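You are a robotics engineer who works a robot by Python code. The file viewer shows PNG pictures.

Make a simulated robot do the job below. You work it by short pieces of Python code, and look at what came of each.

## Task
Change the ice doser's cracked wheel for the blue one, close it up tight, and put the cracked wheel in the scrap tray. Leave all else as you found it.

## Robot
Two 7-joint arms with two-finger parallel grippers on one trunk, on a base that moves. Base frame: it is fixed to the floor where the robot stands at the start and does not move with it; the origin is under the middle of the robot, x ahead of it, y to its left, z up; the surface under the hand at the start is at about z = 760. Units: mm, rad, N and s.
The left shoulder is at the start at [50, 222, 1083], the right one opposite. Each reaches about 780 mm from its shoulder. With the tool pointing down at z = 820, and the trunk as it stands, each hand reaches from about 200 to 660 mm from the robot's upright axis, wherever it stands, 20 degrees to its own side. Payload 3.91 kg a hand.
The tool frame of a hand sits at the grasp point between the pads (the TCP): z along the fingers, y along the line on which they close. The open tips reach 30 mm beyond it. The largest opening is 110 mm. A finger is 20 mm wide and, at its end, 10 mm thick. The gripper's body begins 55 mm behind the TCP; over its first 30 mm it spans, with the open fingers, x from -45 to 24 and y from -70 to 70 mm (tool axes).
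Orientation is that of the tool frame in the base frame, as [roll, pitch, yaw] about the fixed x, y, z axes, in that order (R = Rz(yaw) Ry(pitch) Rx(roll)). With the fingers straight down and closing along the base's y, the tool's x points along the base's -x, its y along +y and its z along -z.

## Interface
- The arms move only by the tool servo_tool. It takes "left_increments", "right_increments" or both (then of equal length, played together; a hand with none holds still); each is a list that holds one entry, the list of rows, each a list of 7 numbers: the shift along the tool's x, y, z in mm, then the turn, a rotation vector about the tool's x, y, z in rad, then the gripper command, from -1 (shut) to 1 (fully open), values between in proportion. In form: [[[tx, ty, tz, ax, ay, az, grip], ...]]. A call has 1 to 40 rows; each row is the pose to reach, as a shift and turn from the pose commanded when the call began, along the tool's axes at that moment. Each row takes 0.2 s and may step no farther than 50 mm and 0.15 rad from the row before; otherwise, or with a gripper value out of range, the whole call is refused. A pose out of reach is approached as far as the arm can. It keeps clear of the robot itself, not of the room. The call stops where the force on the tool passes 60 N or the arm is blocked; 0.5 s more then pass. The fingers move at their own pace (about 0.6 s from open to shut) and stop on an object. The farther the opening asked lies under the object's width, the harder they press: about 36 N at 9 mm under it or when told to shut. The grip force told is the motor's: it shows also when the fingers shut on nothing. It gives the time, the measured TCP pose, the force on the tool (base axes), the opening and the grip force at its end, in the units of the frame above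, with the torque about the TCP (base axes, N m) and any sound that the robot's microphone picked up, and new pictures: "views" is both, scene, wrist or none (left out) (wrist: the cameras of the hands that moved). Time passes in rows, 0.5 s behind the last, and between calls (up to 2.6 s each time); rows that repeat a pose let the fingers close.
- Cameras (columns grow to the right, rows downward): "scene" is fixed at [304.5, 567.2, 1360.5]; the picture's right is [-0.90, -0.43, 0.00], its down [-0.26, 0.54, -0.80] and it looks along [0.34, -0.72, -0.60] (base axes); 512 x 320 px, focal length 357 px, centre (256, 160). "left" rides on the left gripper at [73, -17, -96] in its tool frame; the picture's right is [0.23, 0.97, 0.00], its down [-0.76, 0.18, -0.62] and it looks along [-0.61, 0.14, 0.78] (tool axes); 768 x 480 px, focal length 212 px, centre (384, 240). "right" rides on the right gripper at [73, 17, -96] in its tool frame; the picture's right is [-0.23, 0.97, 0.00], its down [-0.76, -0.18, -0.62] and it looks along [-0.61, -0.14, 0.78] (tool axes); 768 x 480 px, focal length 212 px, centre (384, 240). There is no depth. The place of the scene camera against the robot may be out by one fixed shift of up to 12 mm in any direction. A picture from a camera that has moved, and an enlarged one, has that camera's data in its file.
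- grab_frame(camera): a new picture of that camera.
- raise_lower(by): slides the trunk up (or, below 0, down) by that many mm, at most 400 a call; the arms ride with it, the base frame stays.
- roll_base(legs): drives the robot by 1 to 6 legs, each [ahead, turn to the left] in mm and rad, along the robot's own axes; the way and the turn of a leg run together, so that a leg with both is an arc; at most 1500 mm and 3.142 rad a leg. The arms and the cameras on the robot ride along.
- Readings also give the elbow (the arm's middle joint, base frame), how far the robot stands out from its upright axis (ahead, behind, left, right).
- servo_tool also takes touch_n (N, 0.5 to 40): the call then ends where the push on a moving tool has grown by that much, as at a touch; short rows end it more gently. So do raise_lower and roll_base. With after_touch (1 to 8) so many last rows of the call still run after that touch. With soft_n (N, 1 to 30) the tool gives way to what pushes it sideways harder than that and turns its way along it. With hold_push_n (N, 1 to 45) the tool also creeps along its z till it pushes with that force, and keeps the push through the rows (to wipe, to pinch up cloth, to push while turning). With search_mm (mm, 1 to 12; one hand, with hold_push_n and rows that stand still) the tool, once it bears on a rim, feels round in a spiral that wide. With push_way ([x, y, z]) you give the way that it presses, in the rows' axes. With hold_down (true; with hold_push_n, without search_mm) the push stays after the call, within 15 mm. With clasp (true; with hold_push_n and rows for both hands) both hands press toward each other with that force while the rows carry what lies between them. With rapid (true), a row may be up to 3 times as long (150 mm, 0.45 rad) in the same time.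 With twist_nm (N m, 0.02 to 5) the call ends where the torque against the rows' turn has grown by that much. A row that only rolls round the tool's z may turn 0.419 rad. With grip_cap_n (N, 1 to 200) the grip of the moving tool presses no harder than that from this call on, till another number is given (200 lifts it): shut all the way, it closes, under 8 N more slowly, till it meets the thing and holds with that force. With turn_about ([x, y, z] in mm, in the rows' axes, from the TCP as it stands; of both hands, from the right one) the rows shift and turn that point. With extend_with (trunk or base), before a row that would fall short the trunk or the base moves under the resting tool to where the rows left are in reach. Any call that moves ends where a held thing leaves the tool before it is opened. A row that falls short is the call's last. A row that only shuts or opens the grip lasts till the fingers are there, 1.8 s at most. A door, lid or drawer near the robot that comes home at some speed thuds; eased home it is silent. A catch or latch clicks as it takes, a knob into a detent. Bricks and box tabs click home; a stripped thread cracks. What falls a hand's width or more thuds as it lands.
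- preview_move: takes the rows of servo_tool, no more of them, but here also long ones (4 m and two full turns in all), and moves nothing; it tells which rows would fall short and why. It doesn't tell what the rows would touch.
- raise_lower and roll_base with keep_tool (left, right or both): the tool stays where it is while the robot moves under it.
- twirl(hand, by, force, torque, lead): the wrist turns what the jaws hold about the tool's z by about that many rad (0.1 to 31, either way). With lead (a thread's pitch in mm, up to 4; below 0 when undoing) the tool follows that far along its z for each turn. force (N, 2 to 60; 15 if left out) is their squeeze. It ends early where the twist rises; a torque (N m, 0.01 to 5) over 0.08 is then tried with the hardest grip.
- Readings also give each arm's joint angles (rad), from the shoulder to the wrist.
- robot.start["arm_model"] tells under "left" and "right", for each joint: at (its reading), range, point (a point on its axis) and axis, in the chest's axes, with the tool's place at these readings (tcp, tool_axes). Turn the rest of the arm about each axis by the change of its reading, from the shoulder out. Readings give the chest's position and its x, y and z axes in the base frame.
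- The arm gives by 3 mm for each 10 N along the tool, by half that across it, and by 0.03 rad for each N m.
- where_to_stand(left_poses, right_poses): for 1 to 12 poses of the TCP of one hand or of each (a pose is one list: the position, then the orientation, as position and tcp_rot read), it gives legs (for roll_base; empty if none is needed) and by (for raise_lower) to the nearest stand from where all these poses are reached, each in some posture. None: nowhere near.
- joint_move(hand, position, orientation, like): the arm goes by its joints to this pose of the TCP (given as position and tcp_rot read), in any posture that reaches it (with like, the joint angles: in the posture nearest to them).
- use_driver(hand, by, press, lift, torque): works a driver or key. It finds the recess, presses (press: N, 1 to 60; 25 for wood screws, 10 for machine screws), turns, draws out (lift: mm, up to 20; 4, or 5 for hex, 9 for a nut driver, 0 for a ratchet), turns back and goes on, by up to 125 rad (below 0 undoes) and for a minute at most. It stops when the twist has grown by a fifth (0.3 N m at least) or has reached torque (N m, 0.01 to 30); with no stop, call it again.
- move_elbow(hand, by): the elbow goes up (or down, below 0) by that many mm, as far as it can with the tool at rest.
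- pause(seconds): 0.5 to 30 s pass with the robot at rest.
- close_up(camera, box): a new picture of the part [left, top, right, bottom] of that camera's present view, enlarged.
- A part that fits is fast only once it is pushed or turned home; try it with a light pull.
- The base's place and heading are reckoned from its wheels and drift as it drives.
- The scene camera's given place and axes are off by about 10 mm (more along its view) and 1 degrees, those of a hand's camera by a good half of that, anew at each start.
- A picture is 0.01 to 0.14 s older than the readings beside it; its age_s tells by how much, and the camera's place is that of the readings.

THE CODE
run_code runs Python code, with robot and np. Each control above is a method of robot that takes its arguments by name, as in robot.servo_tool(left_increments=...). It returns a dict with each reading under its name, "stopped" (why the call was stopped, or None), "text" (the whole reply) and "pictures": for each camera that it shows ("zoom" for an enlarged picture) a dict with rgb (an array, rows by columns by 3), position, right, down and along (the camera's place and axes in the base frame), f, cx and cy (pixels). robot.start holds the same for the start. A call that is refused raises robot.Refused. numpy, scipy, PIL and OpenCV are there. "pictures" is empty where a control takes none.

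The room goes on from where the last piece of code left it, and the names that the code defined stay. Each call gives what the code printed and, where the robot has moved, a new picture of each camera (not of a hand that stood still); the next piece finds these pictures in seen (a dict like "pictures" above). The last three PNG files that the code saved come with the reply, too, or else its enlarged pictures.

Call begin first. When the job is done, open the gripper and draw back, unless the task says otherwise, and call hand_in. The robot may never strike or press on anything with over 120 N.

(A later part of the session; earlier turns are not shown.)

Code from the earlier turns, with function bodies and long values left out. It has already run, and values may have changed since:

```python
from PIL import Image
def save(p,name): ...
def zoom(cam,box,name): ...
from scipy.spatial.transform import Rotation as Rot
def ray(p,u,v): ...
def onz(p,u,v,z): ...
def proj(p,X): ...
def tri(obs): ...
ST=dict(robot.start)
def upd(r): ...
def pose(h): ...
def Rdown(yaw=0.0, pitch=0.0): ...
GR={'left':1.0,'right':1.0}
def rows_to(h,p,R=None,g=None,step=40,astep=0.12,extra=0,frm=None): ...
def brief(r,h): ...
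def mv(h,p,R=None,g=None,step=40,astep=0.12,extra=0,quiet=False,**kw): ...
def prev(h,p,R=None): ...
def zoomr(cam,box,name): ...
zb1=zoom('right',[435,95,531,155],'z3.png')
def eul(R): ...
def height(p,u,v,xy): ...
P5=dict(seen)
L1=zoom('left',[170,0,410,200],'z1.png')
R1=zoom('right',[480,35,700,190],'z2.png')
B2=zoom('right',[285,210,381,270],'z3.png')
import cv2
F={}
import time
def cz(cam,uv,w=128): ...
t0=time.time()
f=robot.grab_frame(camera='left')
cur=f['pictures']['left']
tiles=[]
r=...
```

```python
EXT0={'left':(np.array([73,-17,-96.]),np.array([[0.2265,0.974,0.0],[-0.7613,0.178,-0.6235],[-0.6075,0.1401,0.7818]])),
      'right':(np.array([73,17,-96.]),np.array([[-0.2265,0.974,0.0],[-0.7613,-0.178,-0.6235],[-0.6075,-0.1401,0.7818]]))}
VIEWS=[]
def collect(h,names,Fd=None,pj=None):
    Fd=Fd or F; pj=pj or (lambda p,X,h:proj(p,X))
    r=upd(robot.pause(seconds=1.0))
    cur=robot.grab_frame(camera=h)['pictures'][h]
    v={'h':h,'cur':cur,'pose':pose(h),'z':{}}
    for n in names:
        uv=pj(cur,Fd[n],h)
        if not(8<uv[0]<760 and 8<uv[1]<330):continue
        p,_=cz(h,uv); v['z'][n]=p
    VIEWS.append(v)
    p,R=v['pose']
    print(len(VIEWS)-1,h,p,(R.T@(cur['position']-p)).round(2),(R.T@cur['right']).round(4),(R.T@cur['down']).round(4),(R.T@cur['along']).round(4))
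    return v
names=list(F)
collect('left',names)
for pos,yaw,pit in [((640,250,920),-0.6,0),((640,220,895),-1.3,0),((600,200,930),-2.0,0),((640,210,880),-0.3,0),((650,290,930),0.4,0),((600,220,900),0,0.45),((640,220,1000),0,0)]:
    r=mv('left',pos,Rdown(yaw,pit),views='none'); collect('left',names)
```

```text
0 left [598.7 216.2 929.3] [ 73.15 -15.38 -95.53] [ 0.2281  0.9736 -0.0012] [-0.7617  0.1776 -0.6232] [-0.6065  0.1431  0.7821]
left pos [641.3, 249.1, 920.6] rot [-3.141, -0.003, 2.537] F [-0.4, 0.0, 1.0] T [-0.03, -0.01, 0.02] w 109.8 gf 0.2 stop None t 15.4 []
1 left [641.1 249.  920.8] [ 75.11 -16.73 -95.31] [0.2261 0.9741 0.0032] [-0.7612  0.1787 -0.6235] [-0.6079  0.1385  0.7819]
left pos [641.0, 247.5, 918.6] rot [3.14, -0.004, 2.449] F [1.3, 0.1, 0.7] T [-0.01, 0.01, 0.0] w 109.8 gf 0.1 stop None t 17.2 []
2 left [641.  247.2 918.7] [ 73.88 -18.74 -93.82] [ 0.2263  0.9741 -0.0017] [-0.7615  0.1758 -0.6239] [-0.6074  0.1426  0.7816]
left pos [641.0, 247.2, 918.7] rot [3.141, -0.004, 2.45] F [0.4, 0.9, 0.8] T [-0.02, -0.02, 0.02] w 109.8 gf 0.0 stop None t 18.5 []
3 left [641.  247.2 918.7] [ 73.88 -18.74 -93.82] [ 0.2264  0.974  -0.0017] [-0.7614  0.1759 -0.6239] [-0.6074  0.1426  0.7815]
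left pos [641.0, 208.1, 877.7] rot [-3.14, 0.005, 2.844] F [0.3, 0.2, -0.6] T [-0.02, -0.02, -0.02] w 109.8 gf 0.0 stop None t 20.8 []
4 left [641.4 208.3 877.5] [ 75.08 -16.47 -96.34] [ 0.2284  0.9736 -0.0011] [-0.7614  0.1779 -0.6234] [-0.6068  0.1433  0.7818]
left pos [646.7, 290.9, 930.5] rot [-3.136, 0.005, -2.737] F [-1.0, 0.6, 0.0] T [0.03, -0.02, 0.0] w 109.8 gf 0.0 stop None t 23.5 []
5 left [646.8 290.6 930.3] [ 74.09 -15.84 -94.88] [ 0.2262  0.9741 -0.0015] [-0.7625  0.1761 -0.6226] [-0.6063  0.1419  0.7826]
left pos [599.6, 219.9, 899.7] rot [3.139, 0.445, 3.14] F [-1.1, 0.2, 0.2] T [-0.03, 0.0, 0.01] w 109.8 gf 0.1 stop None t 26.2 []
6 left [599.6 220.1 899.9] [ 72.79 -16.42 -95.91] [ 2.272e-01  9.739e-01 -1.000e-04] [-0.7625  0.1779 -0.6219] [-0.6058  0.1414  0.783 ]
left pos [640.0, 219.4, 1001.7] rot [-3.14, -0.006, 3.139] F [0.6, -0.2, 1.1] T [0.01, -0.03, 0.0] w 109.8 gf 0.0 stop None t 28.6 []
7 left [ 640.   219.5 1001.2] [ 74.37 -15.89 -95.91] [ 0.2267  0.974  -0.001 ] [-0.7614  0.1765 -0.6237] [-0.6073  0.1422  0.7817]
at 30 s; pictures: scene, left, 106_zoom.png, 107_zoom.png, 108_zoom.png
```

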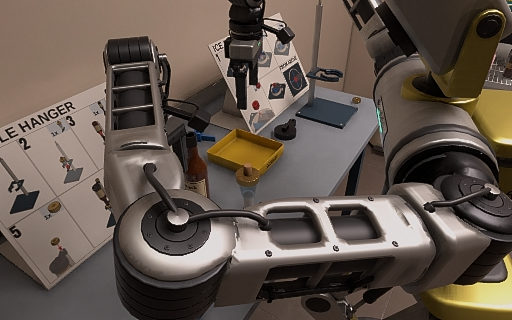

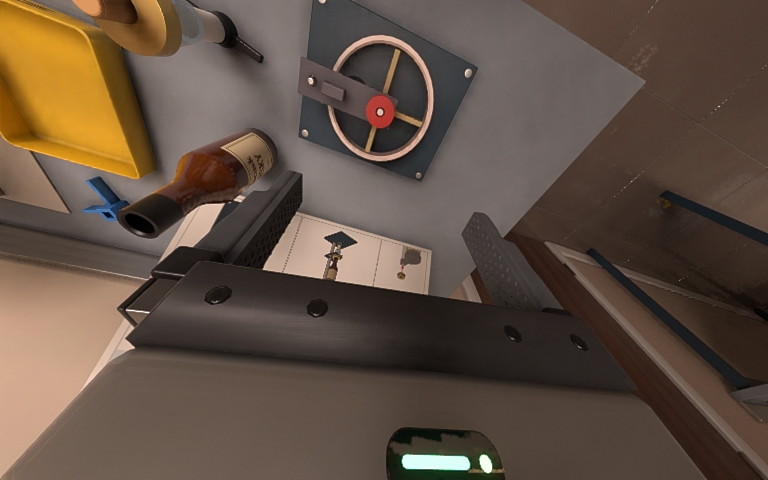

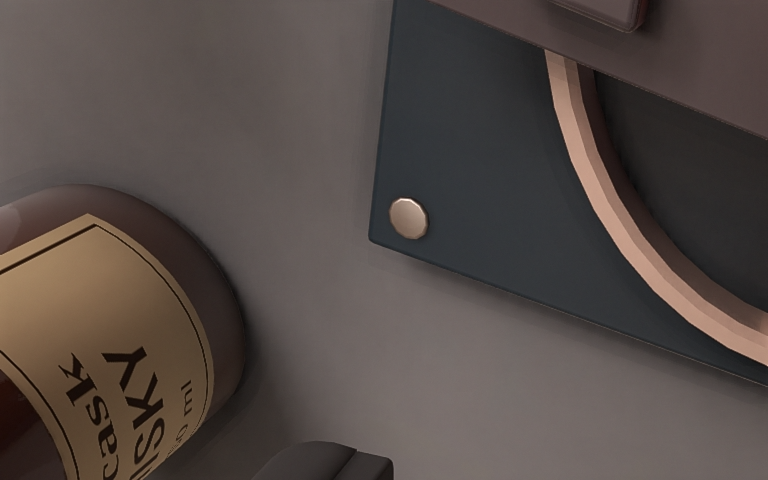

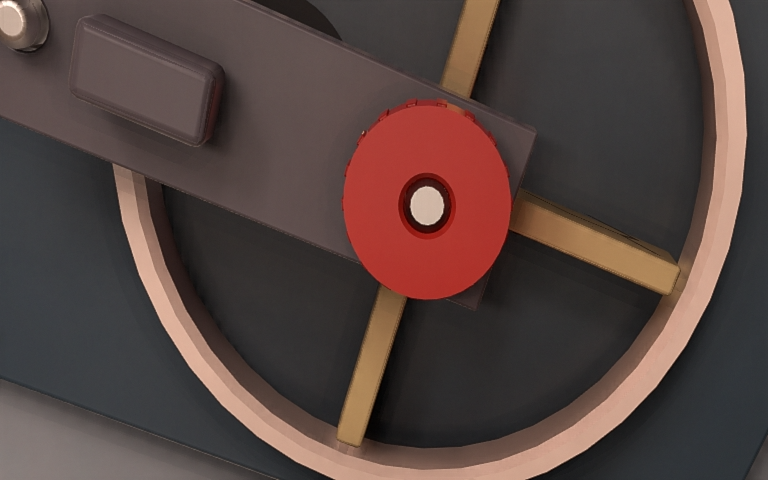

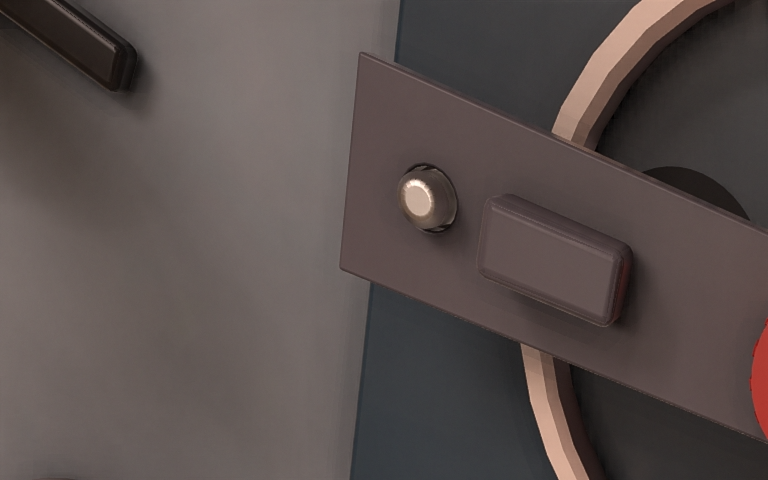

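```python
def brief(r,h):
    print(h,'pos',r[h+'_position'],'rot',r[h+'_tcp_rot'],'F',r[h+'_force'],'T',r[h+'_torque'],'w',r[h+'_gripper_width'],'gf',r[h+'_gripper_force'],'stop',r['stopped'],'t',r['time_s'])
    known=('time_s','left_','right_','trunk travel','robot x','stands out','chest ')
    for l in r['text'].split('\n'):
        if not l.startswith(known):print('   !',l)
prev('left',[640,220,950],Rdown(-1.3))
from scipy import ndimage as ndi
def detect(p,q,kind,rad=110):
    im=np.asarray(p['rgb']).astype(float); R_,G_,B_=im[...,0],im[...,1],im[...,2]
    if kind=='screw': m=ndi.gaussian_filter(R_-B_,1)>3
    elif kind=='stud': m=(ndi.gaussian_filter(G_/(R_+1),1)>0.6)&(ndi.gaussian_filter(G_,1)>55)
    else: m=ndi.gaussian_filter(G_,1)>135
    m=ndi.binary_fill_holes(ndi.binary_opening(m,iterations=2)) if kind!='screw' else ndi.binary_opening(m,iterations=2)
    lab,n=ndi.label(m);best=None
    for i in range(1,n+1):
        mm=ndi.binary_fill_holes(lab==i) if (lab==i).sum()<20000 else (lab==i)
        A=mm.sum()
        if not 150<A<12000: continue
        ys,xs=np.nonzero(mm);c=np.array([xs.mean()+.5,ys.mean()+.5]);C=np.cov(xs,ys)
        el=A/(4*np.pi*np.sqrt(np.linalg.det(C)))
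        d=np.linalg.norm(c-q)
        if el>0.96 and d<rad and (best is None or d<best[0]):best=(d,c)
    return None if best is None else best[1]
def detect_all(vs,pj=None,rad=110):
    rows=[]
    for v in vs:
        v['uv']={};tl=[]
        for n in names:
            t=np.zeros((128,128,3),'uint8')
            if n in v['z']:
                p=v['z'][n];q=proj(p,F[n]) if pj is None else pj(p,F[n],v['h'])
                c=detect(p,q,'screw' if n[1] in '1234' else n,rad)
                cc=q if c is None else c
                im=np.pad(np.asarray(p['rgb']).astype('uint8'),((200,200),(200,200),(0,0)))
                x,y=int(np.clip(cc[0],0,767))+200,int(np.clip(cc[1],0,479))+200
                t=im[y-64:y+64,x-64:x+64].copy()
                if c is not None:
                    v['uv'][n]=c; cv2.drawMarker(t,(64,64),(0,255,0),cv2.MARKER_CROSS,14,1)
            tl.append(t)
        rows.append(np.hstack(tl))
    Image.fromarray(np.vstack(rows)).save('z1.png')
del VIEWS[3]
detect_all(VIEWS)
```

```text
left hand would fall short: row 7, 8, 9, 10, 11 (row 7: joint 7 at its end (1 is at the shoulder); short by 3.0 mm and 0.087 rad; another posture of the arm reaches the last pose; with extend_with the robot looks for a place from which the rows are in reach)
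at 30 s; pictures: scene, z1.png
```

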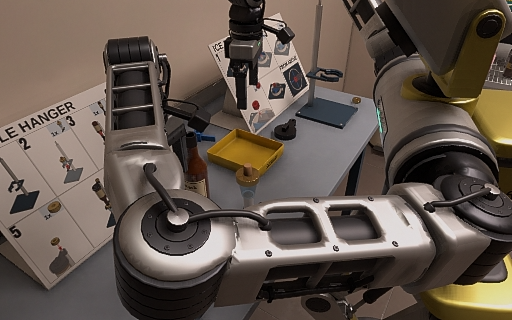

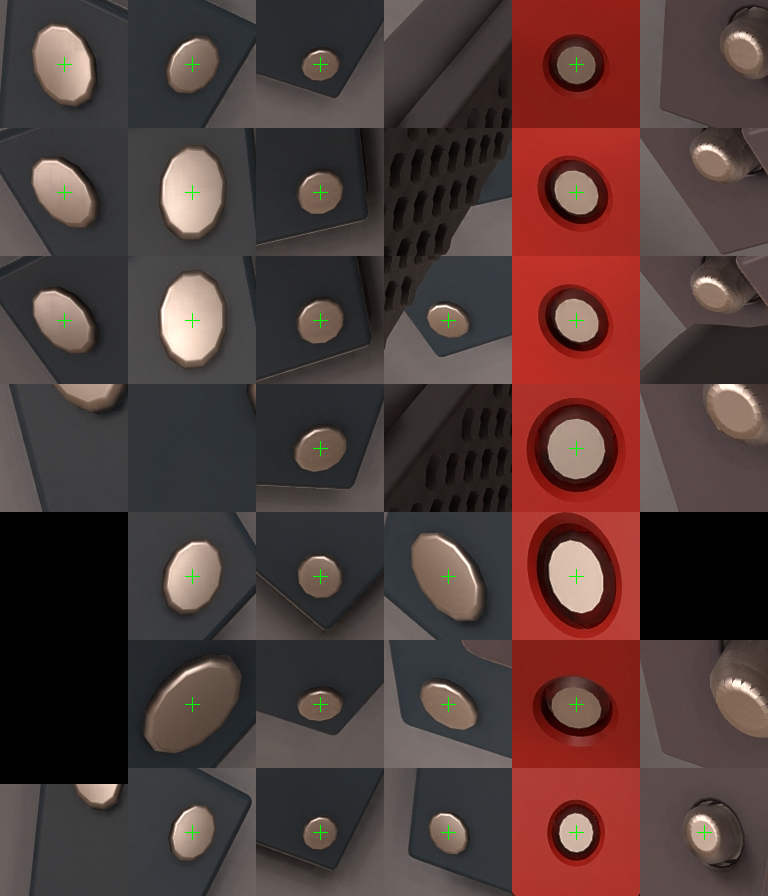

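```python
from scipy.optimize import least_squares
CAL={'left':np.zeros(6),'right':np.zeros(6)}
def camM(p): return np.array([p['right'],p['down'],p['along']],float).T
def corr(p,c,h=None,tp=None):
    # c: shift (camera axes, mm) and turn (camera axes)
    M=camM(p);o=np.array(p['position'],float)
    u,_,vt=np.linalg.svd(M);M=u@vt
    if tp is not None:
        e=EXT0[h];o=tp[0]+tp[1]@e[0];u,_,vt=np.linalg.svd(e[1].T);M=tp[1]@(u@vt)
    o=o+M@c[:3];M=M@Rot.from_rotvec(c[3:6]).as_matrix()
    q=dict(p);q['position']=o;q['right'],q['down'],q['along']=M.T
    return q
def pj(p,X,h): return proj(corr(p,CAL[h]),X)
def BA(views,usepose=False,fn=None,verbose=True):
    fn=fn or [n for n in names if sum(n in v['uv'] for v in views)>=2]
    def unpack(x): return {'left':x[:6],'right':x[6:12]},{n:x[12+3*i:15+3*i] for i,n in enumerate(fn)}
    def res(x,det=False):
        C,Fx=unpack(x);out=[];D=[]
        for iv,v in enumerate(views):
            for n,c in v['uv'].items():
                if n not in Fx:continue
                q=corr(v['z'][n],C[v['h']],v['h'],v['pose'] if usepose else None)
                dist=(Fx[n]-q['position'])@q['along']
                e=(proj(q,Fx[n])-c)*dist/q['f'];out+=list(e);D.append((iv,n,e.round(2)))
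        if det:return D
        for h in C: out+=list(C[h][:3]/5*0.3)+list(C[h][3:]/0.012*0.3)
        return np.array(out)
    x0=np.concatenate([CAL['left'],CAL['right']]+[F[n] for n in fn])
    s=least_squares(res,x0,loss='soft_l1',f_scale=1.0,x_scale='jac')
    C,Fx=unpack(s.x)
    if verbose:
        print('rms',np.sqrt(np.mean(s.fun[:-12]**2)).round(3));print({h:C[h].round(4) for h in C})
        for n in Fx:print(n,Fx[n].round(2))
    return C,Fx,res(s.x,True)
C,Fx,D=BA(VIEWS);print(D)
C2,Fx2,D2=BA(VIEWS,True)
```

```text
rms 0.242
{'left': array([-2.9978e+00,  2.6823e+00,  4.4808e+00, -6.9000e-03, -3.9000e-03,
       -2.0000e-03]), 'right': array([-0., -0., -0., -0., -0., -0.])}
s1 [531.49 130.06 782.6 ]
s2 [552.91 297.99 780.42]
s3 [682.55 281.42 780.11]
s4 [661.09 111.92 780.05]
stud [607.03 205.46 832.9 ]
[(0, 's1', array([ 0.15, -0.16])), (0, 's2', array([-0.09, -0.31])), (0, 's3', array([-0.33, -0.29])), (0, 'stud', array([-0.35, -0.48])), (1, 's1', array([0.08, 0.36])), (1, 's2', array([-0.31,  0.39])), (1, 's3', array([-0.25,  0.25])), (1, 'stud', array([-0.13,  0.11])), (2, 's1', array([-0.13, -0.13])), (2, 's2', array([ 0.17, -0.44])), (2, 's3', array([ 0.39, -0.09])), (2, 's4', array([-0.03,  0.23])), (2, 'stud', array([ 0.22, -0.33])), (3, 's3', array([-0.  ,  0.14])), (3, 'stud', array([-0.18, -0.09])), (4, 's2', array([-0.09, -0.11])), (4, 's3', array([-0.06, -0.04])), (4, 's4', array([0.  , 0.14])), (4, 'stud', array([-0.34,  0.16])), (5, 's2', array([0.38, 0.12])), (5, 's3', array([0.49, 0.14])), (5, 's4', array([-0.04, -0.06])), (5, 'stud', array([0.42, 0.36])), (6, 's2', array([-0.1 ,  0.43])), (6, 's3', array([-0.04, -0.13])), (6, 's4', array([ 0.1 , -0.24])), (6, 'stud', array([0.13, 0.07]))]
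rms 0.222
{'left': array([-4.5411e+00,  5.5950e-01,  4.0761e+00, -1.4100e-02,  1.6000e-03,
        1.0000e-03]), 'right': array([-0.,  0., -0.,  0.,  0.,  0.])}
s1 [531.92 126.21 776.47]
s2 [553.9  298.14 776.06]
s3 [685.76 281.22 776.94]
s4 [663.57 110.02 777.58]
stud [608.69 203.62 829.78]
at 30 s; pictures: none, as the robot has not moved
```

```python
F.update(Fx2);F['pin']=F['pin']+(Fx2['stud']-np.array([608.7,201.8,821.2]));CAL['left']=C['left']
def Rt(yaw,pit=0,roll=0): return Rdown(yaw,pit)@Rot.from_euler('x',roll).as_matrix()
n0=len(VIEWS)
for pos,yaw,pit,roll in [((600,260,960),1.0,0,0),((600,240,950),1.9,0,0),((590,220,950),2.9,0,0),((600,240,960),1.4,0,0),((640,240,930),0,-0.35,0),((610,260,900),0,0,-0.45),((620,210,960),0,0,0.4),((560,230,900),0,0.6,0),((600,230,880),-0.2,0,0)]:
    r=mv('left',pos,Rt(yaw,pit,roll),views='none'); collect('left',names,pj=pj)
detect_all(VIEWS,pj)
C,Fx,D=BA(VIEWS)
C2,Fx2,D2=BA(VIEWS,True)
```

```text
left pos [602.3, 260.0, 959.1] rot [-3.14, 0.0, -2.143] F [0.0, -1.0, 0.0] T [0.0, -0.01, -0.01] w 109.8 gf 0.3 stop None t 32.0
   ! left joints allow a turn about the tool's z of: [1.745, -4.363]
7 left [602.3 259.9 959.4] [ 72.53 -15.99 -95.57] [ 0.2282  0.9736 -0.0013] [-0.762   0.1779 -0.6228] [-0.6061  0.143   0.7825]
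left pos [599.9, 239.9, 949.6] rot [3.138, 0.001, -1.24] F [-0.2, 0.2, 0.8] T [0.0, 0.02, 0.0] w 109.8 gf 0.0 stop None t 35.1
   ! left joints allow a turn about the tool's z of: [2.618, -3.316]
8 left [599.9 240.1 949.4] [ 71.79 -15.12 -93.83] [0.2257 0.9742 0.001 ] [-0.7613  0.177  -0.6238] [-0.6079  0.14    0.7816]
left pos [590.4, 221.0, 949.4] rot [-3.136, -0.005, -0.241] F [-0.2, -0.6, 0.0] T [0.05, -0.04, -0.02] w 109.8 gf 0.1 stop None t 38.3
   ! left joints allow a turn about the tool's z of: [3.665, -2.269]
9 left [590.5 221.  949.4] [ 70.12 -17.1  -95.84] [2.261e-01 9.741e-01 3.000e-04] [-0.7621  0.177  -0.6228] [-0.6068  0.1406  0.7823]
left pos [599.2, 238.8, 960.6] rot [-3.14, 0.002, -1.743] F [-0.7, 0.0, 0.2] T [0.0, -0.02, 0.01] w 109.8 gf 0.0 stop None t 42.3
   ! left joints allow a turn about the tool's z of: [2.094, -3.84]
10 left [599.1 239.1 960.4] [ 71.8  -16.03 -95.91] [ 0.2249  0.9744 -0.0022] [-0.7626  0.1745 -0.6229] [-0.6066  0.1418  0.7824]
left pos [640.1, 239.8, 928.9] rot [-3.136, -0.351, 3.132] F [-0.8, 0.0, 0.5] T [-0.01, 0.0, -0.01] w 109.8 gf 0.1 stop None t 46.3
   ! left joints allow a turn about the tool's z of: [0.524, -5.76]
11 left [639.9 239.8 928.8] [ 74.13 -15.32 -95.32] [2.269e-01 9.738e-01 8.000e-04] [-0.7625  0.1782 -0.622 ] [-0.6059  0.1405  0.783 ]
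left pos [609.7, 260.4, 901.1] rot [2.689, 0.003, -3.138] F [-0.1, 0.5, -0.1] T [0.02, 0.01, 0.01] w 109.8 gf 0.1 stop None t 48.6
   ! left joints allow a turn about the tool's z of: [0.873, -5.061]
12 left [609.9 260.4 901.2] [ 74.12 -17.2  -94.6 ] [2.265e-01 9.741e-01 5.000e-04] [-0.7617  0.1775 -0.6232] [-0.6071  0.1408  0.7821]
left pos [620.8, 210.3, 960.5] rot [-2.746, -0.003, 3.139] F [0.1, 0.1, -0.6] T [0.02, -0.01, 0.01] w 109.8 gf 0.0 stop None t 51.6
   ! left joints allow a turn about the tool's z of: [0.524, -5.934]
13 left [620.7 210.5 960.3] [ 74.04 -15.85 -95.83] [0.2268 0.974  0.0026] [-0.7606  0.1788 -0.6239] [-0.6082  0.1396  0.7814]
left pos [560.2, 226.4, 902.2] rot [-3.135, 0.607, -3.132] F [-0.7, 0.4, 0.2] T [0.02, -0.05, 0.01] w 109.8 gf 0.1 stop None t 54.2
   ! left joints allow a turn about the tool's z of: [1.745, -5.411]
14 left [560.3 226.4 902.3] [ 74.37 -15.37 -95.92] [ 0.227   0.9739 -0.0015] [-0.7621  0.1767 -0.6229] [-0.6064  0.1425  0.7823]
left pos [599.8, 231.2, 876.7] rot [-3.139, -0.004, 2.935] F [0.0, -0.1, -0.4] T [0.03, 0.03, 0.0] w 109.8 gf 0.1 stop None t 56.8
   ! left joints allow a turn about the tool's z of: [0.524, -5.411]
15 left [599.9 231.3 877. ] [ 74.38 -15.37 -94.56] [ 2.258e-01  9.742e-01 -9.000e-04] [-0.7607  0.1757 -0.6248] [-0.6085  0.1418  0.7808]
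rms 0.518
{'left': array([-4.469 ,  0.7092,  5.8224, -0.0099,  0.0063, -0.0088]), 'right': array([-0.,  0.,  0., -0., -0., -0.])}
s1 [532.72 127.67 777.3 ]
s2 [552.31 297.39 777.44]
s3 [682.44 282.26 777.58]
s4 [662.25 113.11 778.82]
stud [607.52 205.08 830.34]
pin [598.13 129.91 820.89]
rms 0.443
{'left': array([-4.3951,  0.3941,  4.939 , -0.0127,  0.0057, -0.0062]), 'right': array([-0., -0.,  0.,  0.,  0.,  0.])}
s1 [533.17 125.59 775.36]
s2 [553.6  297.38 776.31]
s3 [684.81 281.56 777.28]
s4 [664.5  110.78 777.02]
stud [609.03 203.9  829.8 ]
pin [599.52 127.86 819.36]
at 58 s; pictures: scene, left
```

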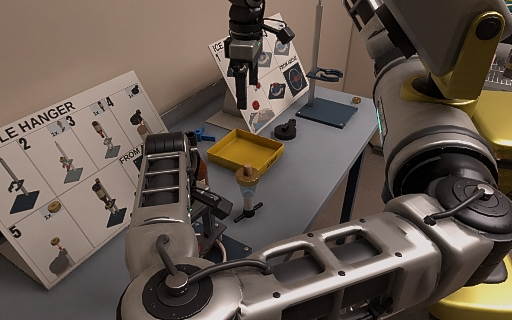

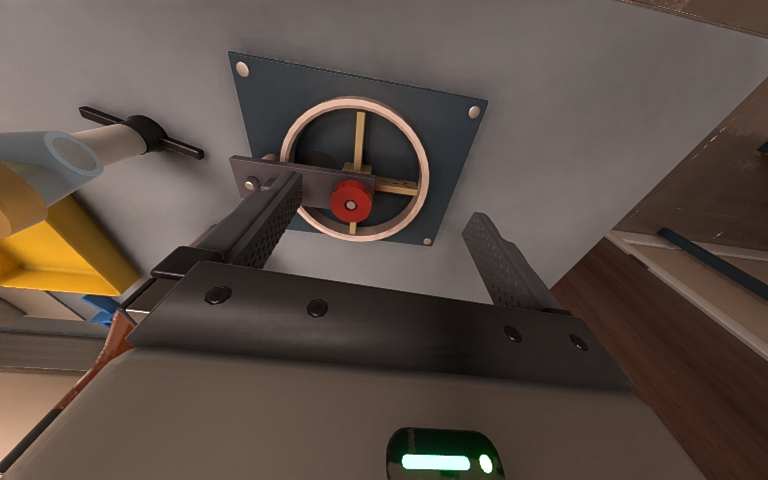

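```python
F.update(Fx2);CAL['left']=C['left'];CALP={'left':C2['left'],'right':np.zeros(6)}
def vcam(v,p): return corr(p,CALP[v['h']],v['h'],v['pose'])
print([(i,list(v['z'])) for i,v in enumerate(VIEWS)])
save(VIEWS[14]['z']['stud'],'z1.png');save(VIEWS[6]['z']['pin'],'z2.png');save(VIEWS[12]['z']['stud'],'z3.png')
```

```text
[(0, ['s1', 's2', 's3', 's4', 'stud', 'pin']), (1, ['s1', 's2', 's3', 's4', 'stud', 'pin']), (2, ['s1', 's2', 's3', 's4', 'stud', 'pin']), (3, ['s1', 's2', 's3', 's4', 'stud', 'pin']), (4, ['s2', 's3', 's4', 'stud']), (5, ['s2', 's3', 's4', 'stud', 'pin']), (6, ['s1', 's2', 's3', 's4', 'stud', 'pin']), (7, ['s2', 's3', 'stud']), (8, ['s1', 's2', 's3', 'stud', 'pin']), (9, ['s1', 's2', 's3', 's4', 'stud', 'pin']), (10, ['s1', 's2', 's3', 'stud']), (11, ['s1', 's2', 's3', 's4', 'stud', 'pin']), (12, ['s2', 's3', 's4', 'stud', 'pin']), (13, ['s1', 's2', 's3', 's4', 'stud', 'pin']), (14, ['s2', 's3', 's4', 'stud', 'pin']), (15, ['s1', 's2', 's3', 's4', 'stud', 'pin'])]
at 58 s; pictures: z1.png, z2.png, z3.png
```

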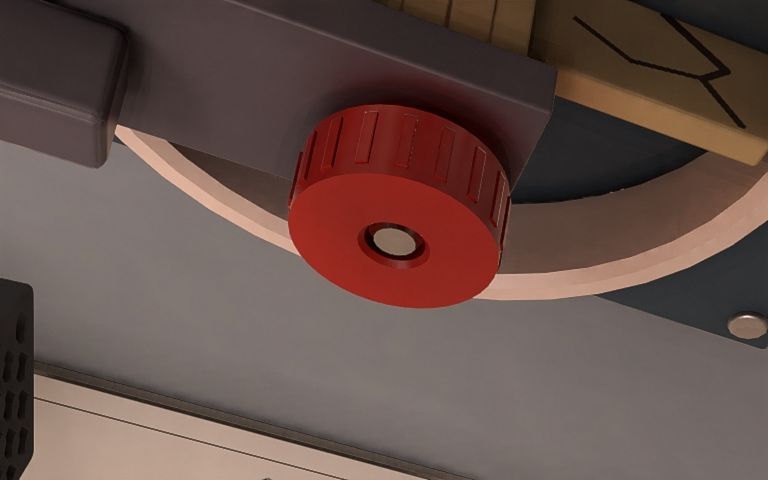

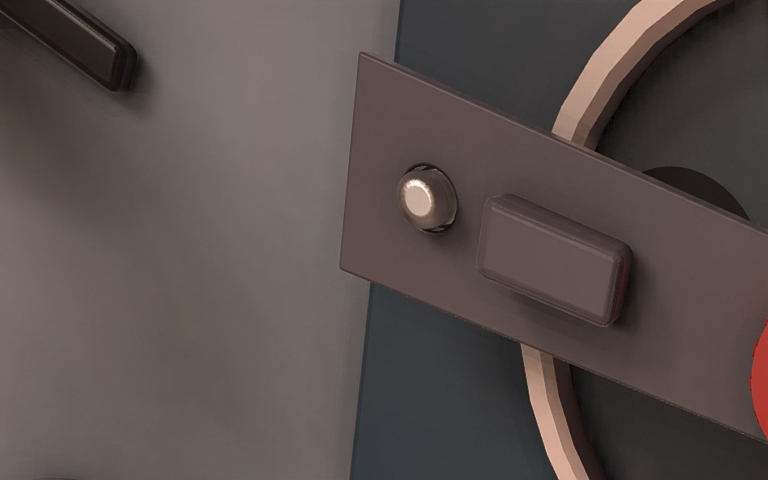

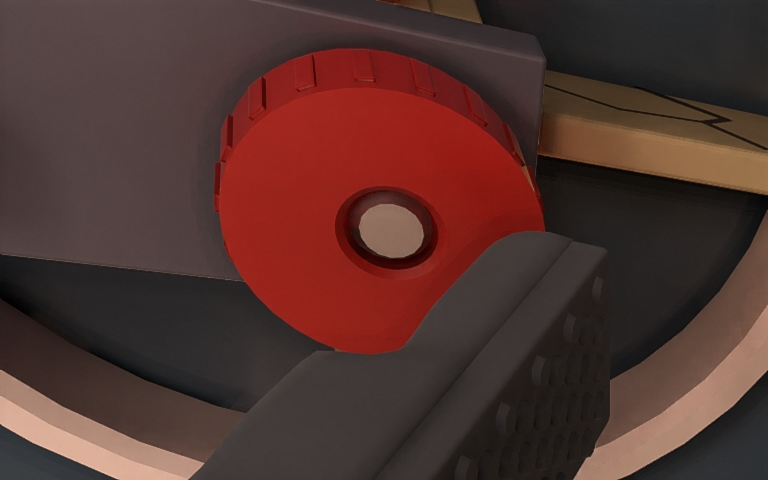

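```python
def refine(v):
    # per-view pose refinement against the feature model
    def res(c):
        out=[]
        for n,uv in v['uv'].items():
            if n=='pin':continue
            q=corr(vcam(v,v['z'][n]),c);dist=(F[n]-q['position'])@q['along']
            out+=list((proj(q,F[n])-uv)*dist/q['f']/0.2)
        return np.array(out+list(c[:3]/1.0)+list(c[3:]/0.004))
    v['c']=least_squares(res,np.zeros(6),x_scale='jac').x
for v in VIEWS:refine(v)
def rc(i,n): v=VIEWS[i];return corr(vcam(v,v['z'][n]),v['c'])
a14=rc(14,'stud');a6=rc(6,'pin');a6s=rc(6,'stud');a12=rc(12,'stud')
print('bridge corner top',tri([(a14,548,111),(a6s,535,131),(a12,545,60)]))
print('handle corner',tri([(a14,103,163),(a6,614,325)]))
for z in (829,830,831):
    pts=[onz(a14,u,v,z) for u,v in [(289,215),(420,308),(380,174),(500,255),(330,281),(460,202)]]
    print(z,[round(float(np.linalg.norm(p[:2]-F['stud'][:2])),1) for p in pts])
X=onz(a14,380,174,830.5);print(X,height(a14,395,104,X[:2]))
for u,v in [(360,53),(341,267)]:print('bridge end',onz(a6,u,v,813).round(1))
for u,v in [(535,131),(474,309)]:print('bridge end2',onz(a6s,u,v,813).round(1))
for u,v in [(487,198),(478,270),(614,325),(625,255)]:print('handle',onz(a6,u,v,829).round(1))
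d=F['s2']-F['s1']+F['s3']-F['s4'];print('plate yaw',np.arctan2(d[1],d[0])-np.pi/2)
d=F['stud']-F['pin'];print('bridge yaw',np.arctan2(d[1],d[0])-np.pi/2,np.linalg.norm(d[:2]))
```

```text
bridge corner top (array([595.06882579, 221.22146503, 813.66329191]), [0.2, 0.2, 0.4])
handle corner (array([609.09710008, 163.56413846, 828.61439625]), [0.5, 0.5])
829 [15.2, 17.4, 13.1, 15.0, 17.2, 13.4]
830 [15.0, 15.9, 14.3, 15.1, 15.8, 14.4]
831 [15.0, 14.4, 15.6, 15.3, 14.5, 15.6]
[594.4561531  200.52636058 830.5       ] [594. 201. 819.]
bridge end [582.9 116.3 813. ]
bridge end [614.  112.8 813. ]
bridge end2 [595.  221.1 813. ]
bridge end2 [626.6 217.4 813. ]
handle [596.2 141.5 829. ]
handle [606.6 140.5 829. ]
handle [609.1 164.2 829. ]
handle [598.6 164.8 829. ]
plate yaw -0.1183669886383183
bridge yaw -0.12434025649215696 76.62659447248525
at 58 s; pictures: none, as the robot has not moved
```

```python
def intool(h,p):
    # zoom/pic p -> camera in the tool frame (calibrated), independent of the readings
    return corr(p,CALP[h],h,(np.zeros(3),np.eye(3)))
def pnp(v,use=None):
    # pose of the TCP in the doser (feature) frame from the picture
    h=v['h'];p0,R0=v['pose']
    def res(c):
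        tp=(p0+c[:3],Rot.from_rotvec(c[3:]).as_matrix()@R0);out=[]
        for n,uv in v['uv'].items():
            if n=='pin' or (use and n not in use):continue
            q=corr(v['z'][n],CALP[h],h,tp);dist=(F[n]-q['position'])@q['along']
            out+=list((proj(q,F[n])-uv)*dist/q['f']/0.15)
        return np.array(out+list(c[:3]/1.5)+list(c[3:]/0.004))
    c=least_squares(res,np.zeros(6),x_scale='jac').x
    return p0+c[:3],Rot.from_rotvec(c[3:]).as_matrix()@R0
def pjp(p,X,h): return proj(corr(p,CALP[h],h,pose(h)),X)
r=mv('left',[609,204,875],Rdown(-0.5),views='none')
AX=[]
for yaw in (-0.5,0.3,1.1,1.9,2.7):
    r=mv('left',[609,204,875],Rdown(yaw),views='none',quiet=True)
    v=collect('left',names[:5],pj=pj);detect_all([v],pj);AX.append(v)
    p,R=pnp(v);print('   yaw',yaw,'tcp by camera',p.round(2),'stud in tool',(R.T@(F['stud']-p)).round(2),list(v['uv']),ST['left_joint angles'])
```

```text
left pos [608.8, 205.8, 874.5] rot [-3.14, -0.005, 2.644] F [0.6, 0.2, 0.0] T [0.03, 0.0, 0.01] w 109.8 gf 0.0 stop None t 58.7
   ! left joints allow a turn about the tool's z of: [0.349, -5.585]
16 left [607.6 202.6 873.7] [ 74.22 -14.68 -96.88] [ 0.2281  0.9736 -0.0011] [-0.7613  0.1776 -0.6235] [-0.6069  0.143   0.7817]
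   yaw -0.5 tcp by camera [608.84 202.96 874.25] stud in tool [ 0.37  0.7  44.46] ['s1', 's2', 's4', 'stud'] [1.663, 0.574, -1.724, 1.838, -1.527, 1.45, -2.635]
17 left [609.9 205.3 877.4] [ 73.54 -16.64 -95.24] [ 2.268e-01  9.739e-01 -6.000e-04] [-0.7619  0.177  -0.623 ] [-0.6067  0.1418  0.7822]
   yaw 0.3 tcp by camera [610.51 204.48 876.27] stud in tool [ 1.54 -0.13 46.48] ['s2', 's3', 's4', 'stud'] [1.667, 0.572, -1.731, 1.826, -1.518, 1.445, -1.854]
18 left [610.8 203.8 874.4] [ 72.95 -14.52 -94.84] [ 2.272e-01  9.739e-01 -7.000e-04] [-0.7612  0.1771 -0.6238] [-0.6074  0.1422  0.7816]
   yaw 1.1 tcp by camera [610.72 202.87 873.71] stud in tool [-0.2   1.91 43.92] ['s1', 's2', 's3', 's4', 'stud'] [1.676, 0.565, -1.749, 1.824, -1.513, 1.431, -1.044]
19 left [606.7 204.2 875.5] [ 72.56 -16.61 -94.14] [ 0.2251  0.9743 -0.001 ] [-0.7614  0.1752 -0.6241] [-0.6079  0.1413  0.7813]
   yaw 1.9 tcp by camera [607.23 203.51 875.15] stud in tool [ 0.09 -1.49 45.36] ['s1', 's2', 'stud'] [1.679, 0.574, -1.761, 1.841, -1.52, 1.421, -0.241]
20 left [609.9 202.5 874.1] [ 70.26 -19.05 -95.97] [0.2292 0.9734 0.0011] [-0.762   0.1802 -0.622 ] [-0.6057  0.1417  0.783 ]
   yaw 2.7 tcp by camera [609.79 203.85 874.41] stud in tool [-0.88  0.44 44.61] ['s2', 's3', 's4', 'stud'] [1.693, 0.564, -1.778, 1.827, -1.508, 1.41, 0.557]
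at 71 s; pictures: scene, left, z1.png
```

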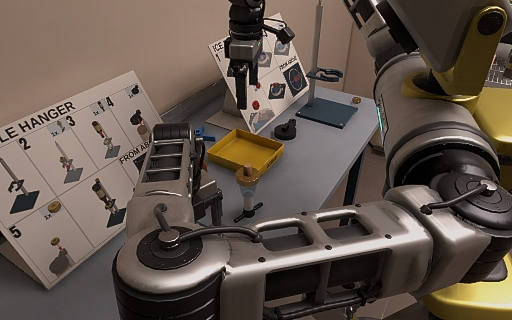

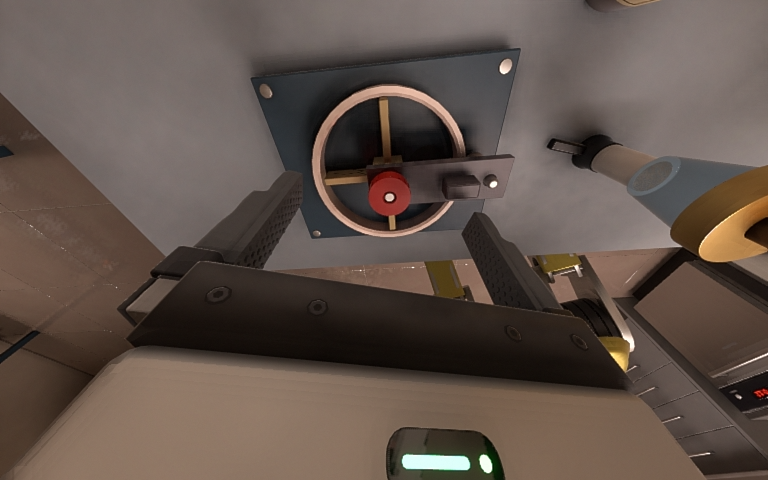

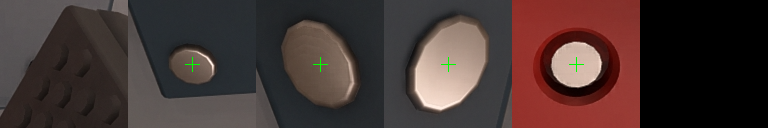

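```python
from scipy.sparse import lil_matrix
def fullBA(views,fn,fixF=False):
    nv=len(views)
    def unpack(x): return {'left':x[:6],'right':x[6:12]},{n:x[12+3*i:15+3*i] for i,n in enumerate(fn)},x[12+3*len(fn):].reshape(nv,6)
    def res(x):
        C,Fx,V=unpack(x);out=[]
        for v,c in zip(views,V):
            p0,R0=v['pose'];tp=(p0+c[:3],Rot.from_rotvec(c[3:]).as_matrix()@R0)
            for n,uv in v['uv'].items():
                if n not in Fx:continue
                q=corr(v['z'][n],C[v['h']],v['h'],tp);dist=(Fx[n]-q['position'])@q['along']
                out+=list((proj(q,Fx[n])-uv)*dist/q['f']/0.1)
            out+=list(c[:3]/0.7)+list(c[3:]/0.003)
        for h in C: out+=list(C[h][:3]/5)+list(C[h][3:]/0.012)
        return np.array(out)
    x0=np.concatenate([CALP['left'],CALP['right']]+[F[n] for n in fn]+[np.zeros(6*nv)])
    s=least_squares(res,x0,loss='soft_l1',f_scale=2.0,x_scale='jac',max_nfev=12)
    C,Fx,V=unpack(s.x)
    print('rms',np.sqrt(np.mean(s.fun**2)).round(3),{h:C[h].round(4) for h in C});
    for n in Fx:print(n,Fx[n].round(2))
    print('view sd',V.std(0).round(4))
    return C,Fx,V
t0=time.time()
C3,F3,V3=fullBA(VIEWS,names[:5]);print(time.time()-t0)
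print([round(float(np.linalg.norm(F3[a]-F3[b])),2) for a,b in (('s1','s2'),('s2','s3'),('s3','s4'),('s4','s1'),('s1','s3'),('s2','s4'))], (sum(F3[n] for n in names[:4])/4).round(2))
```

```text
rms 0.874 {'left': array([-4.4305,  0.3809,  4.952 , -0.0126,  0.0057, -0.0063]), 'right': array([-0.,  0., -0.,  0.,  0., -0.])}
s1 [533.15 125.76 775.47]
s2 [553.58 297.39 776.42]
s3 [684.85 281.61 777.25]
s4 [664.51 110.73 777.18]
stud [609.03 203.93 829.81]
view sd [0.2916 0.3937 0.5157 0.0014 0.0012 0.0008]
10.822031021118164
[172.85, 132.22, 172.08, 132.23, 217.5, 217.14] [609.02 203.87 776.58]
at 71 s; pictures: none, as the robot has not moved
```

```python
F.update(F3);CALP['left']=C3['left']
CMD={}
CMD['left']=pnp(AX[-1])
def mc(h,p=None,R=None,g=None,step=40,astep=0.12,extra=0,quiet=False,**kw):
    p0,R0=CMD[h]
    if p is None:p=p0
    if R is None:R=R0
    rows=rows_to(h,p,R,g,step,astep,extra,frm=CMD[h])
    if g is not None:GR[h]=g
    kw.setdefault('views','none')
    r=upd(robot.servo_tool(**{h+'_increments':[rows]},**kw))
    if r['stopped'] or 'out of reach' in r['text']:
        CMD[h]=pose(h);print('CMD reset')
    else: CMD[h]=(np.array(p,float),np.array(R))
    if not quiet or r['stopped']:brief(r,h)
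    return r
def gw(w): return w/55-1
YB=-0.122
r=mc('left',[609,203.9,875],Rdown(YB))
def look(h,ns=None):
    v=collect(h,ns or names[:5],pj=pjp);detect_all([v],pjp);p,R=pnp(v)
    print('  cam tcp',p.round(2),'cmd',CMD[h][0].round(2),'rot err',Rot.from_matrix(R@CMD[h][1].T).as_rotvec().round(4),list(v['uv']))
    return p,R
look('left')
fa,_=cz('left',(290,190));fb,_=cz('left',(480,225));save(fa,'z2.png');save(fb,'z3.png')
```

```text
left pos [608.1, 203.4, 875.5] rot [-3.14, -0.002, 3.015] F [-0.1, -0.1, -0.7] T [0.01, 0.02, 0.02] w 109.8 gf 0.1 stop None t 76.4
   ! left joints allow a turn about the tool's z of: [0.698, -5.236]
21 left [608.2 203.4 875.7] [ 73.62 -16.   -95.13] [ 2.276e-01  9.738e-01 -6.000e-04] [-0.7613  0.1774 -0.6236] [-0.6071  0.1423  0.7818]
  cam tcp [609.11 203.64 875.58] cmd [609.  203.9 875. ] rot err [-0.0012  0.0017  0.0017] ['s1', 's2', 's3', 'stud']
at 77 s; pictures: scene, left, z1.png, z2.png, z3.png
```

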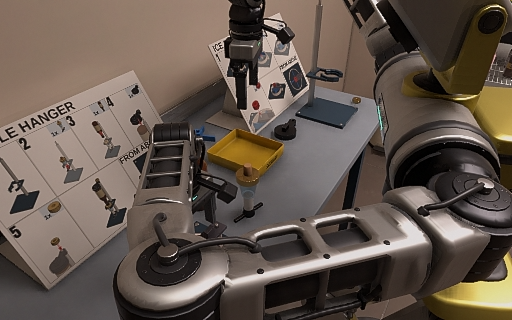

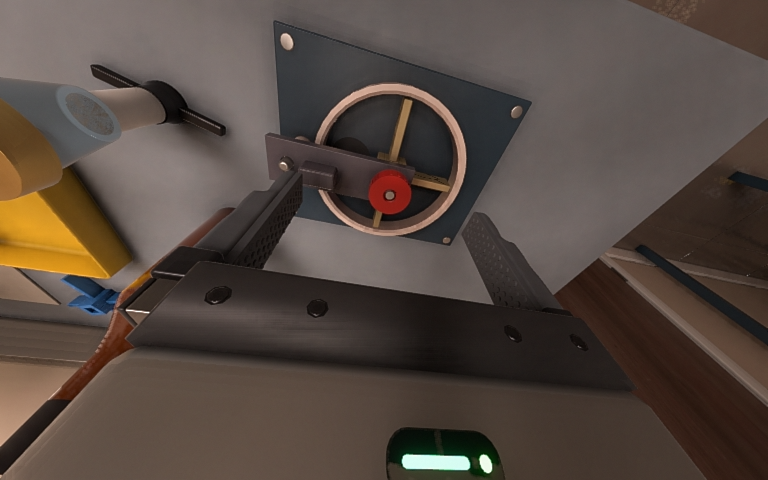

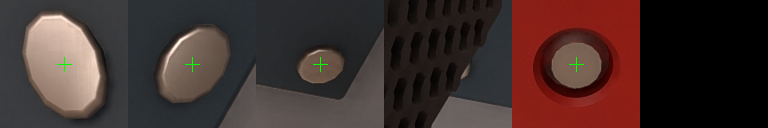

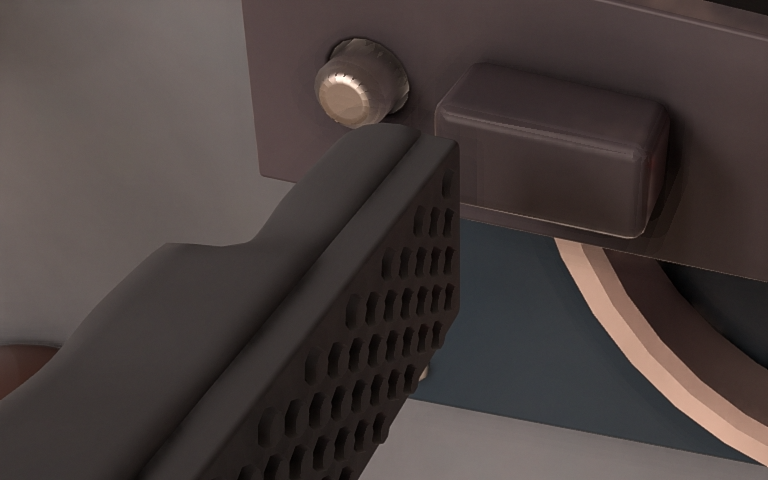

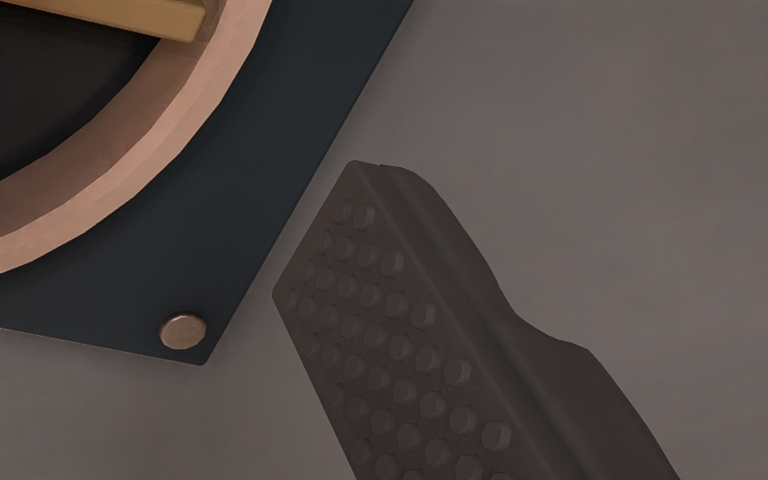

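```python
def onplane(p,u,v,ax,val):
    o,d=ray(p,u,v);return o+d*(val-o[ax])/d[ax]
ta,tb=intool('left',fa),intool('left',fb)
for t,uv,y in [(ta,(459,141),-54.9),(ta,(459,314),-54.9),(tb,(353,159),54.9),(tb,(271,294),54.9)]:
    print(onplane(t,*uv,1,y).round(2),onplane(t,*uv,2,30).round(2))
r=mc('left',[609,203.9,868],g=gw(42),extra=4,views='wrist')
fc,_=cz('left',(385,200),160);save(fc,'z2.png')
```

```text
[ 11.6  -54.9   25.84] [  9.59 -56.11  30.  ]
[ -7.52 -54.9   25.7 ] [-10.3  -56.15  30.  ]
[10.97 54.9  27.51] [ 9.77 56.47 30.  ]
[-8.49 54.9  27.76] [-9.93 56.31 30.  ]
left pos [609.0, 204.1, 866.2] rot [-3.138, -0.004, 3.021] F [-0.2, -0.2, -0.3] T [0.01, -0.01, 0.02] w 41.7 gf 0.1 stop None t 78.4
   ! left joints allow a turn about the tool's z of: [0.698, -5.236]
at 78 s; pictures: scene, left, z2.png
```

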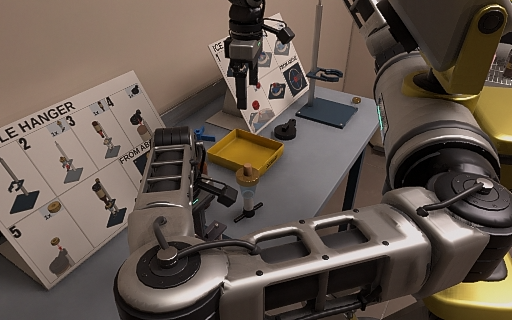

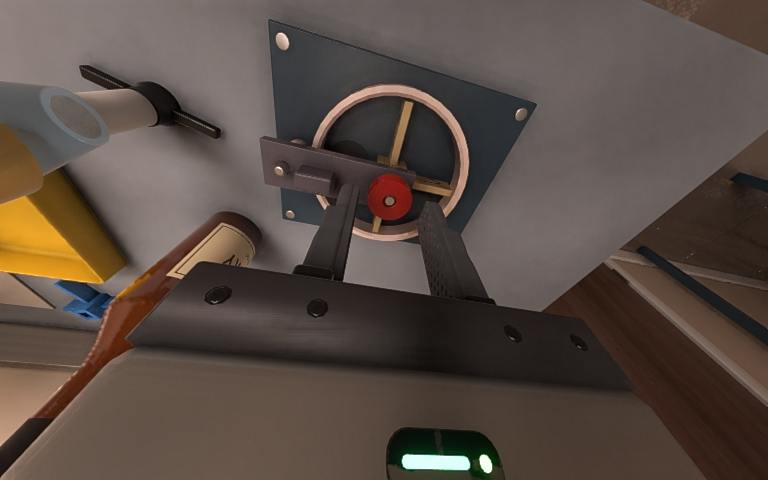

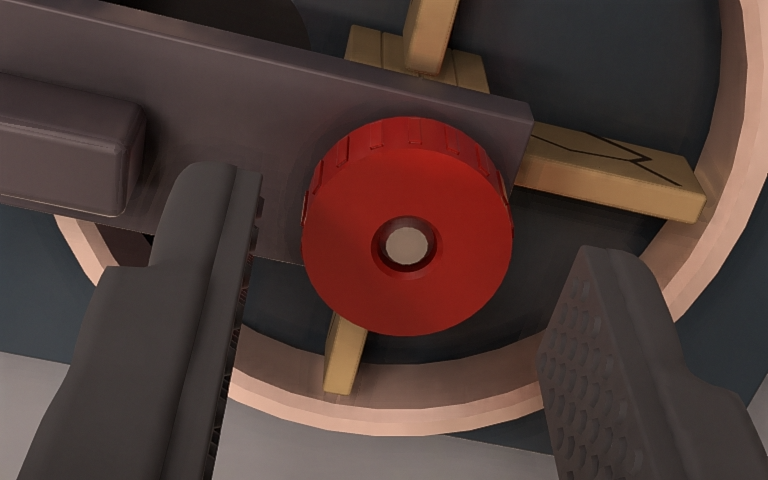

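```python
r=mc('left',[609,203.9,846.8],step=5,touch_n=4)
r=mc('left',g=-1,extra=3)
for k in range(1,7):
    r=mc('left',R=Rdown(YB+0.06*k),astep=0.03,quiet=True)
    print(k,r['left_tcp_rot'],r['left_force'],r['left_torque'],r['left_gripper_width'],r['left_gripper_force'],r['stopped'])
    if abs(r['left_torque'][2])>1.5:break
fc,_=cz('left',(385,215),160);save(fc,'z2.png')
```

```text
left pos [608.7, 203.4, 846.7] rot [-3.14, -0.004, 3.021] F [0.1, -0.5, 0.7] T [-0.04, -0.03, 0.02] w 41.7 gf 0.0 stop None t 79.9
   ! left joints allow a turn about the tool's z of: [0.698, -5.236]
left pos [608.6, 203.9, 846.8] rot [-3.14, -0.004, 3.021] F [0.4, 0.5, 0.2] T [-0.05, 0.0, 0.02] w 28.2 gf 36.5 stop None t 81.1
   ! left joints allow a turn about the tool's z of: [0.698, -5.236]
1 [-3.139, -0.002, 3.069] [-0.1, 0.3, -0.6] [0.02, 0.02, -0.3] 28.2 36.1 None
2 [-3.138, -0.004, 3.127] [-0.8, 1.5, 2.3] [-0.03, 0.03, -0.29] 28.2 36.1 None
3 [-3.139, -0.002, -3.093] [1.6, 1.5, 2.5] [-0.03, 0.07, -0.26] 28.2 36.4 None
4 [-3.136, 0.0, -3.03] [2.7, 1.8, 2.8] [-0.01, 0.06, -0.18] 28.2 36.5 None
5 [-3.134, 0.0, -2.974] [0.9, 2.4, 2.8] [-0.03, 0.02, -0.19] 28.2 35.5 None
6 [-3.134, 0.0, -2.907] [1.9, 0.8, 0.5] [-0.2, -0.1, -0.12] 28.2 35.6 None
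at 85 s; pictures: scene, left, z2.png
```

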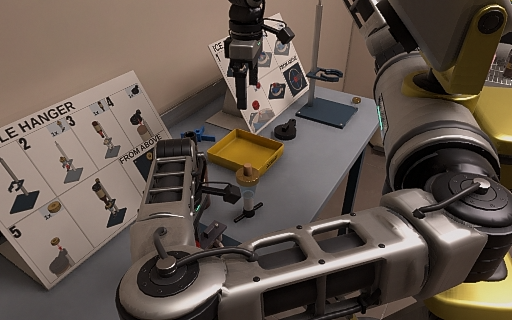

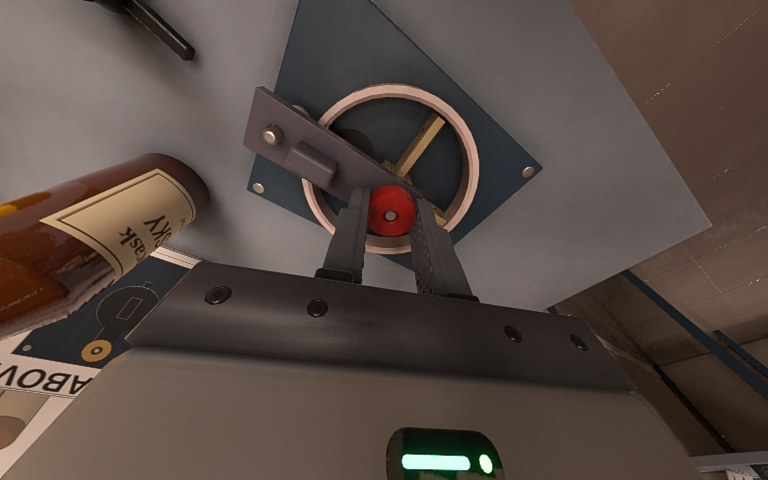

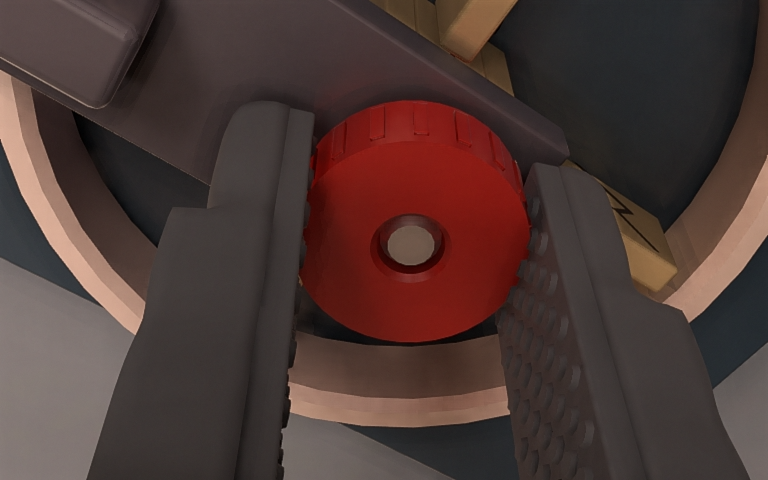

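```python
N0=fc
r=upd(robot.twirl(hand='left',by=-6.28,force=15,lead=-1.5));print(r['text'])
fc,_=cz('left',(385,215),160);save(fc,'z2.png')
```

```text
time_s: 107.1
left_position: [609.1, 204.1, 848.6]
left_tcp_rot: [3.132, 0.007, 0.236]
left_force: [0.2, 0.2, 0.0]
left_mean force: [-0.2, 0.1, 0.29]
left_torque: [0.01, -0.02, 0.01]
left_gripper_width: 44.7
left_gripper_force: 0.0
left_joint angles: [1.424, 0.585, -1.541, 1.82, -1.693, 1.545, 1.22]
left_elbow: [433.8, 434.0, 1045.0]
right_position: [631.2, -92.2, 1036.3]
right_tcp_rot: [-3.134, 0.001, -2.893]
right_force: [-1.3, -0.6, 0.9]
right_mean force: [0.04, 0.1, 0.06]
right_torque: [-0.04, 0.01, -0.02]
right_gripper_width: 110.0
right_gripper_force: 0.0
right_joint angles: [2.492, 0.771, -2.18, 2.002, -0.969, 1.436, -2.155]
right_elbow: [521.9, -356.2, 1257.1]
trunk travel left (down, up): [-325.0, 157.0]
robot x, y, heading: [227.7, 1.2, 0.252]
stands out: [521.0, 293.0, 427.0, 489.0]
chest position: [227.0, 0.3, 1083.7]
chest axes: [[0.9687, 0.2484, 0.0], [-0.2484, 0.9687, 0.0], [0.0, 0.0, 1.0]]
fingers rolled: -6.283
strokes: 3
at 107 s; pictures: scene, left, z2.png
```

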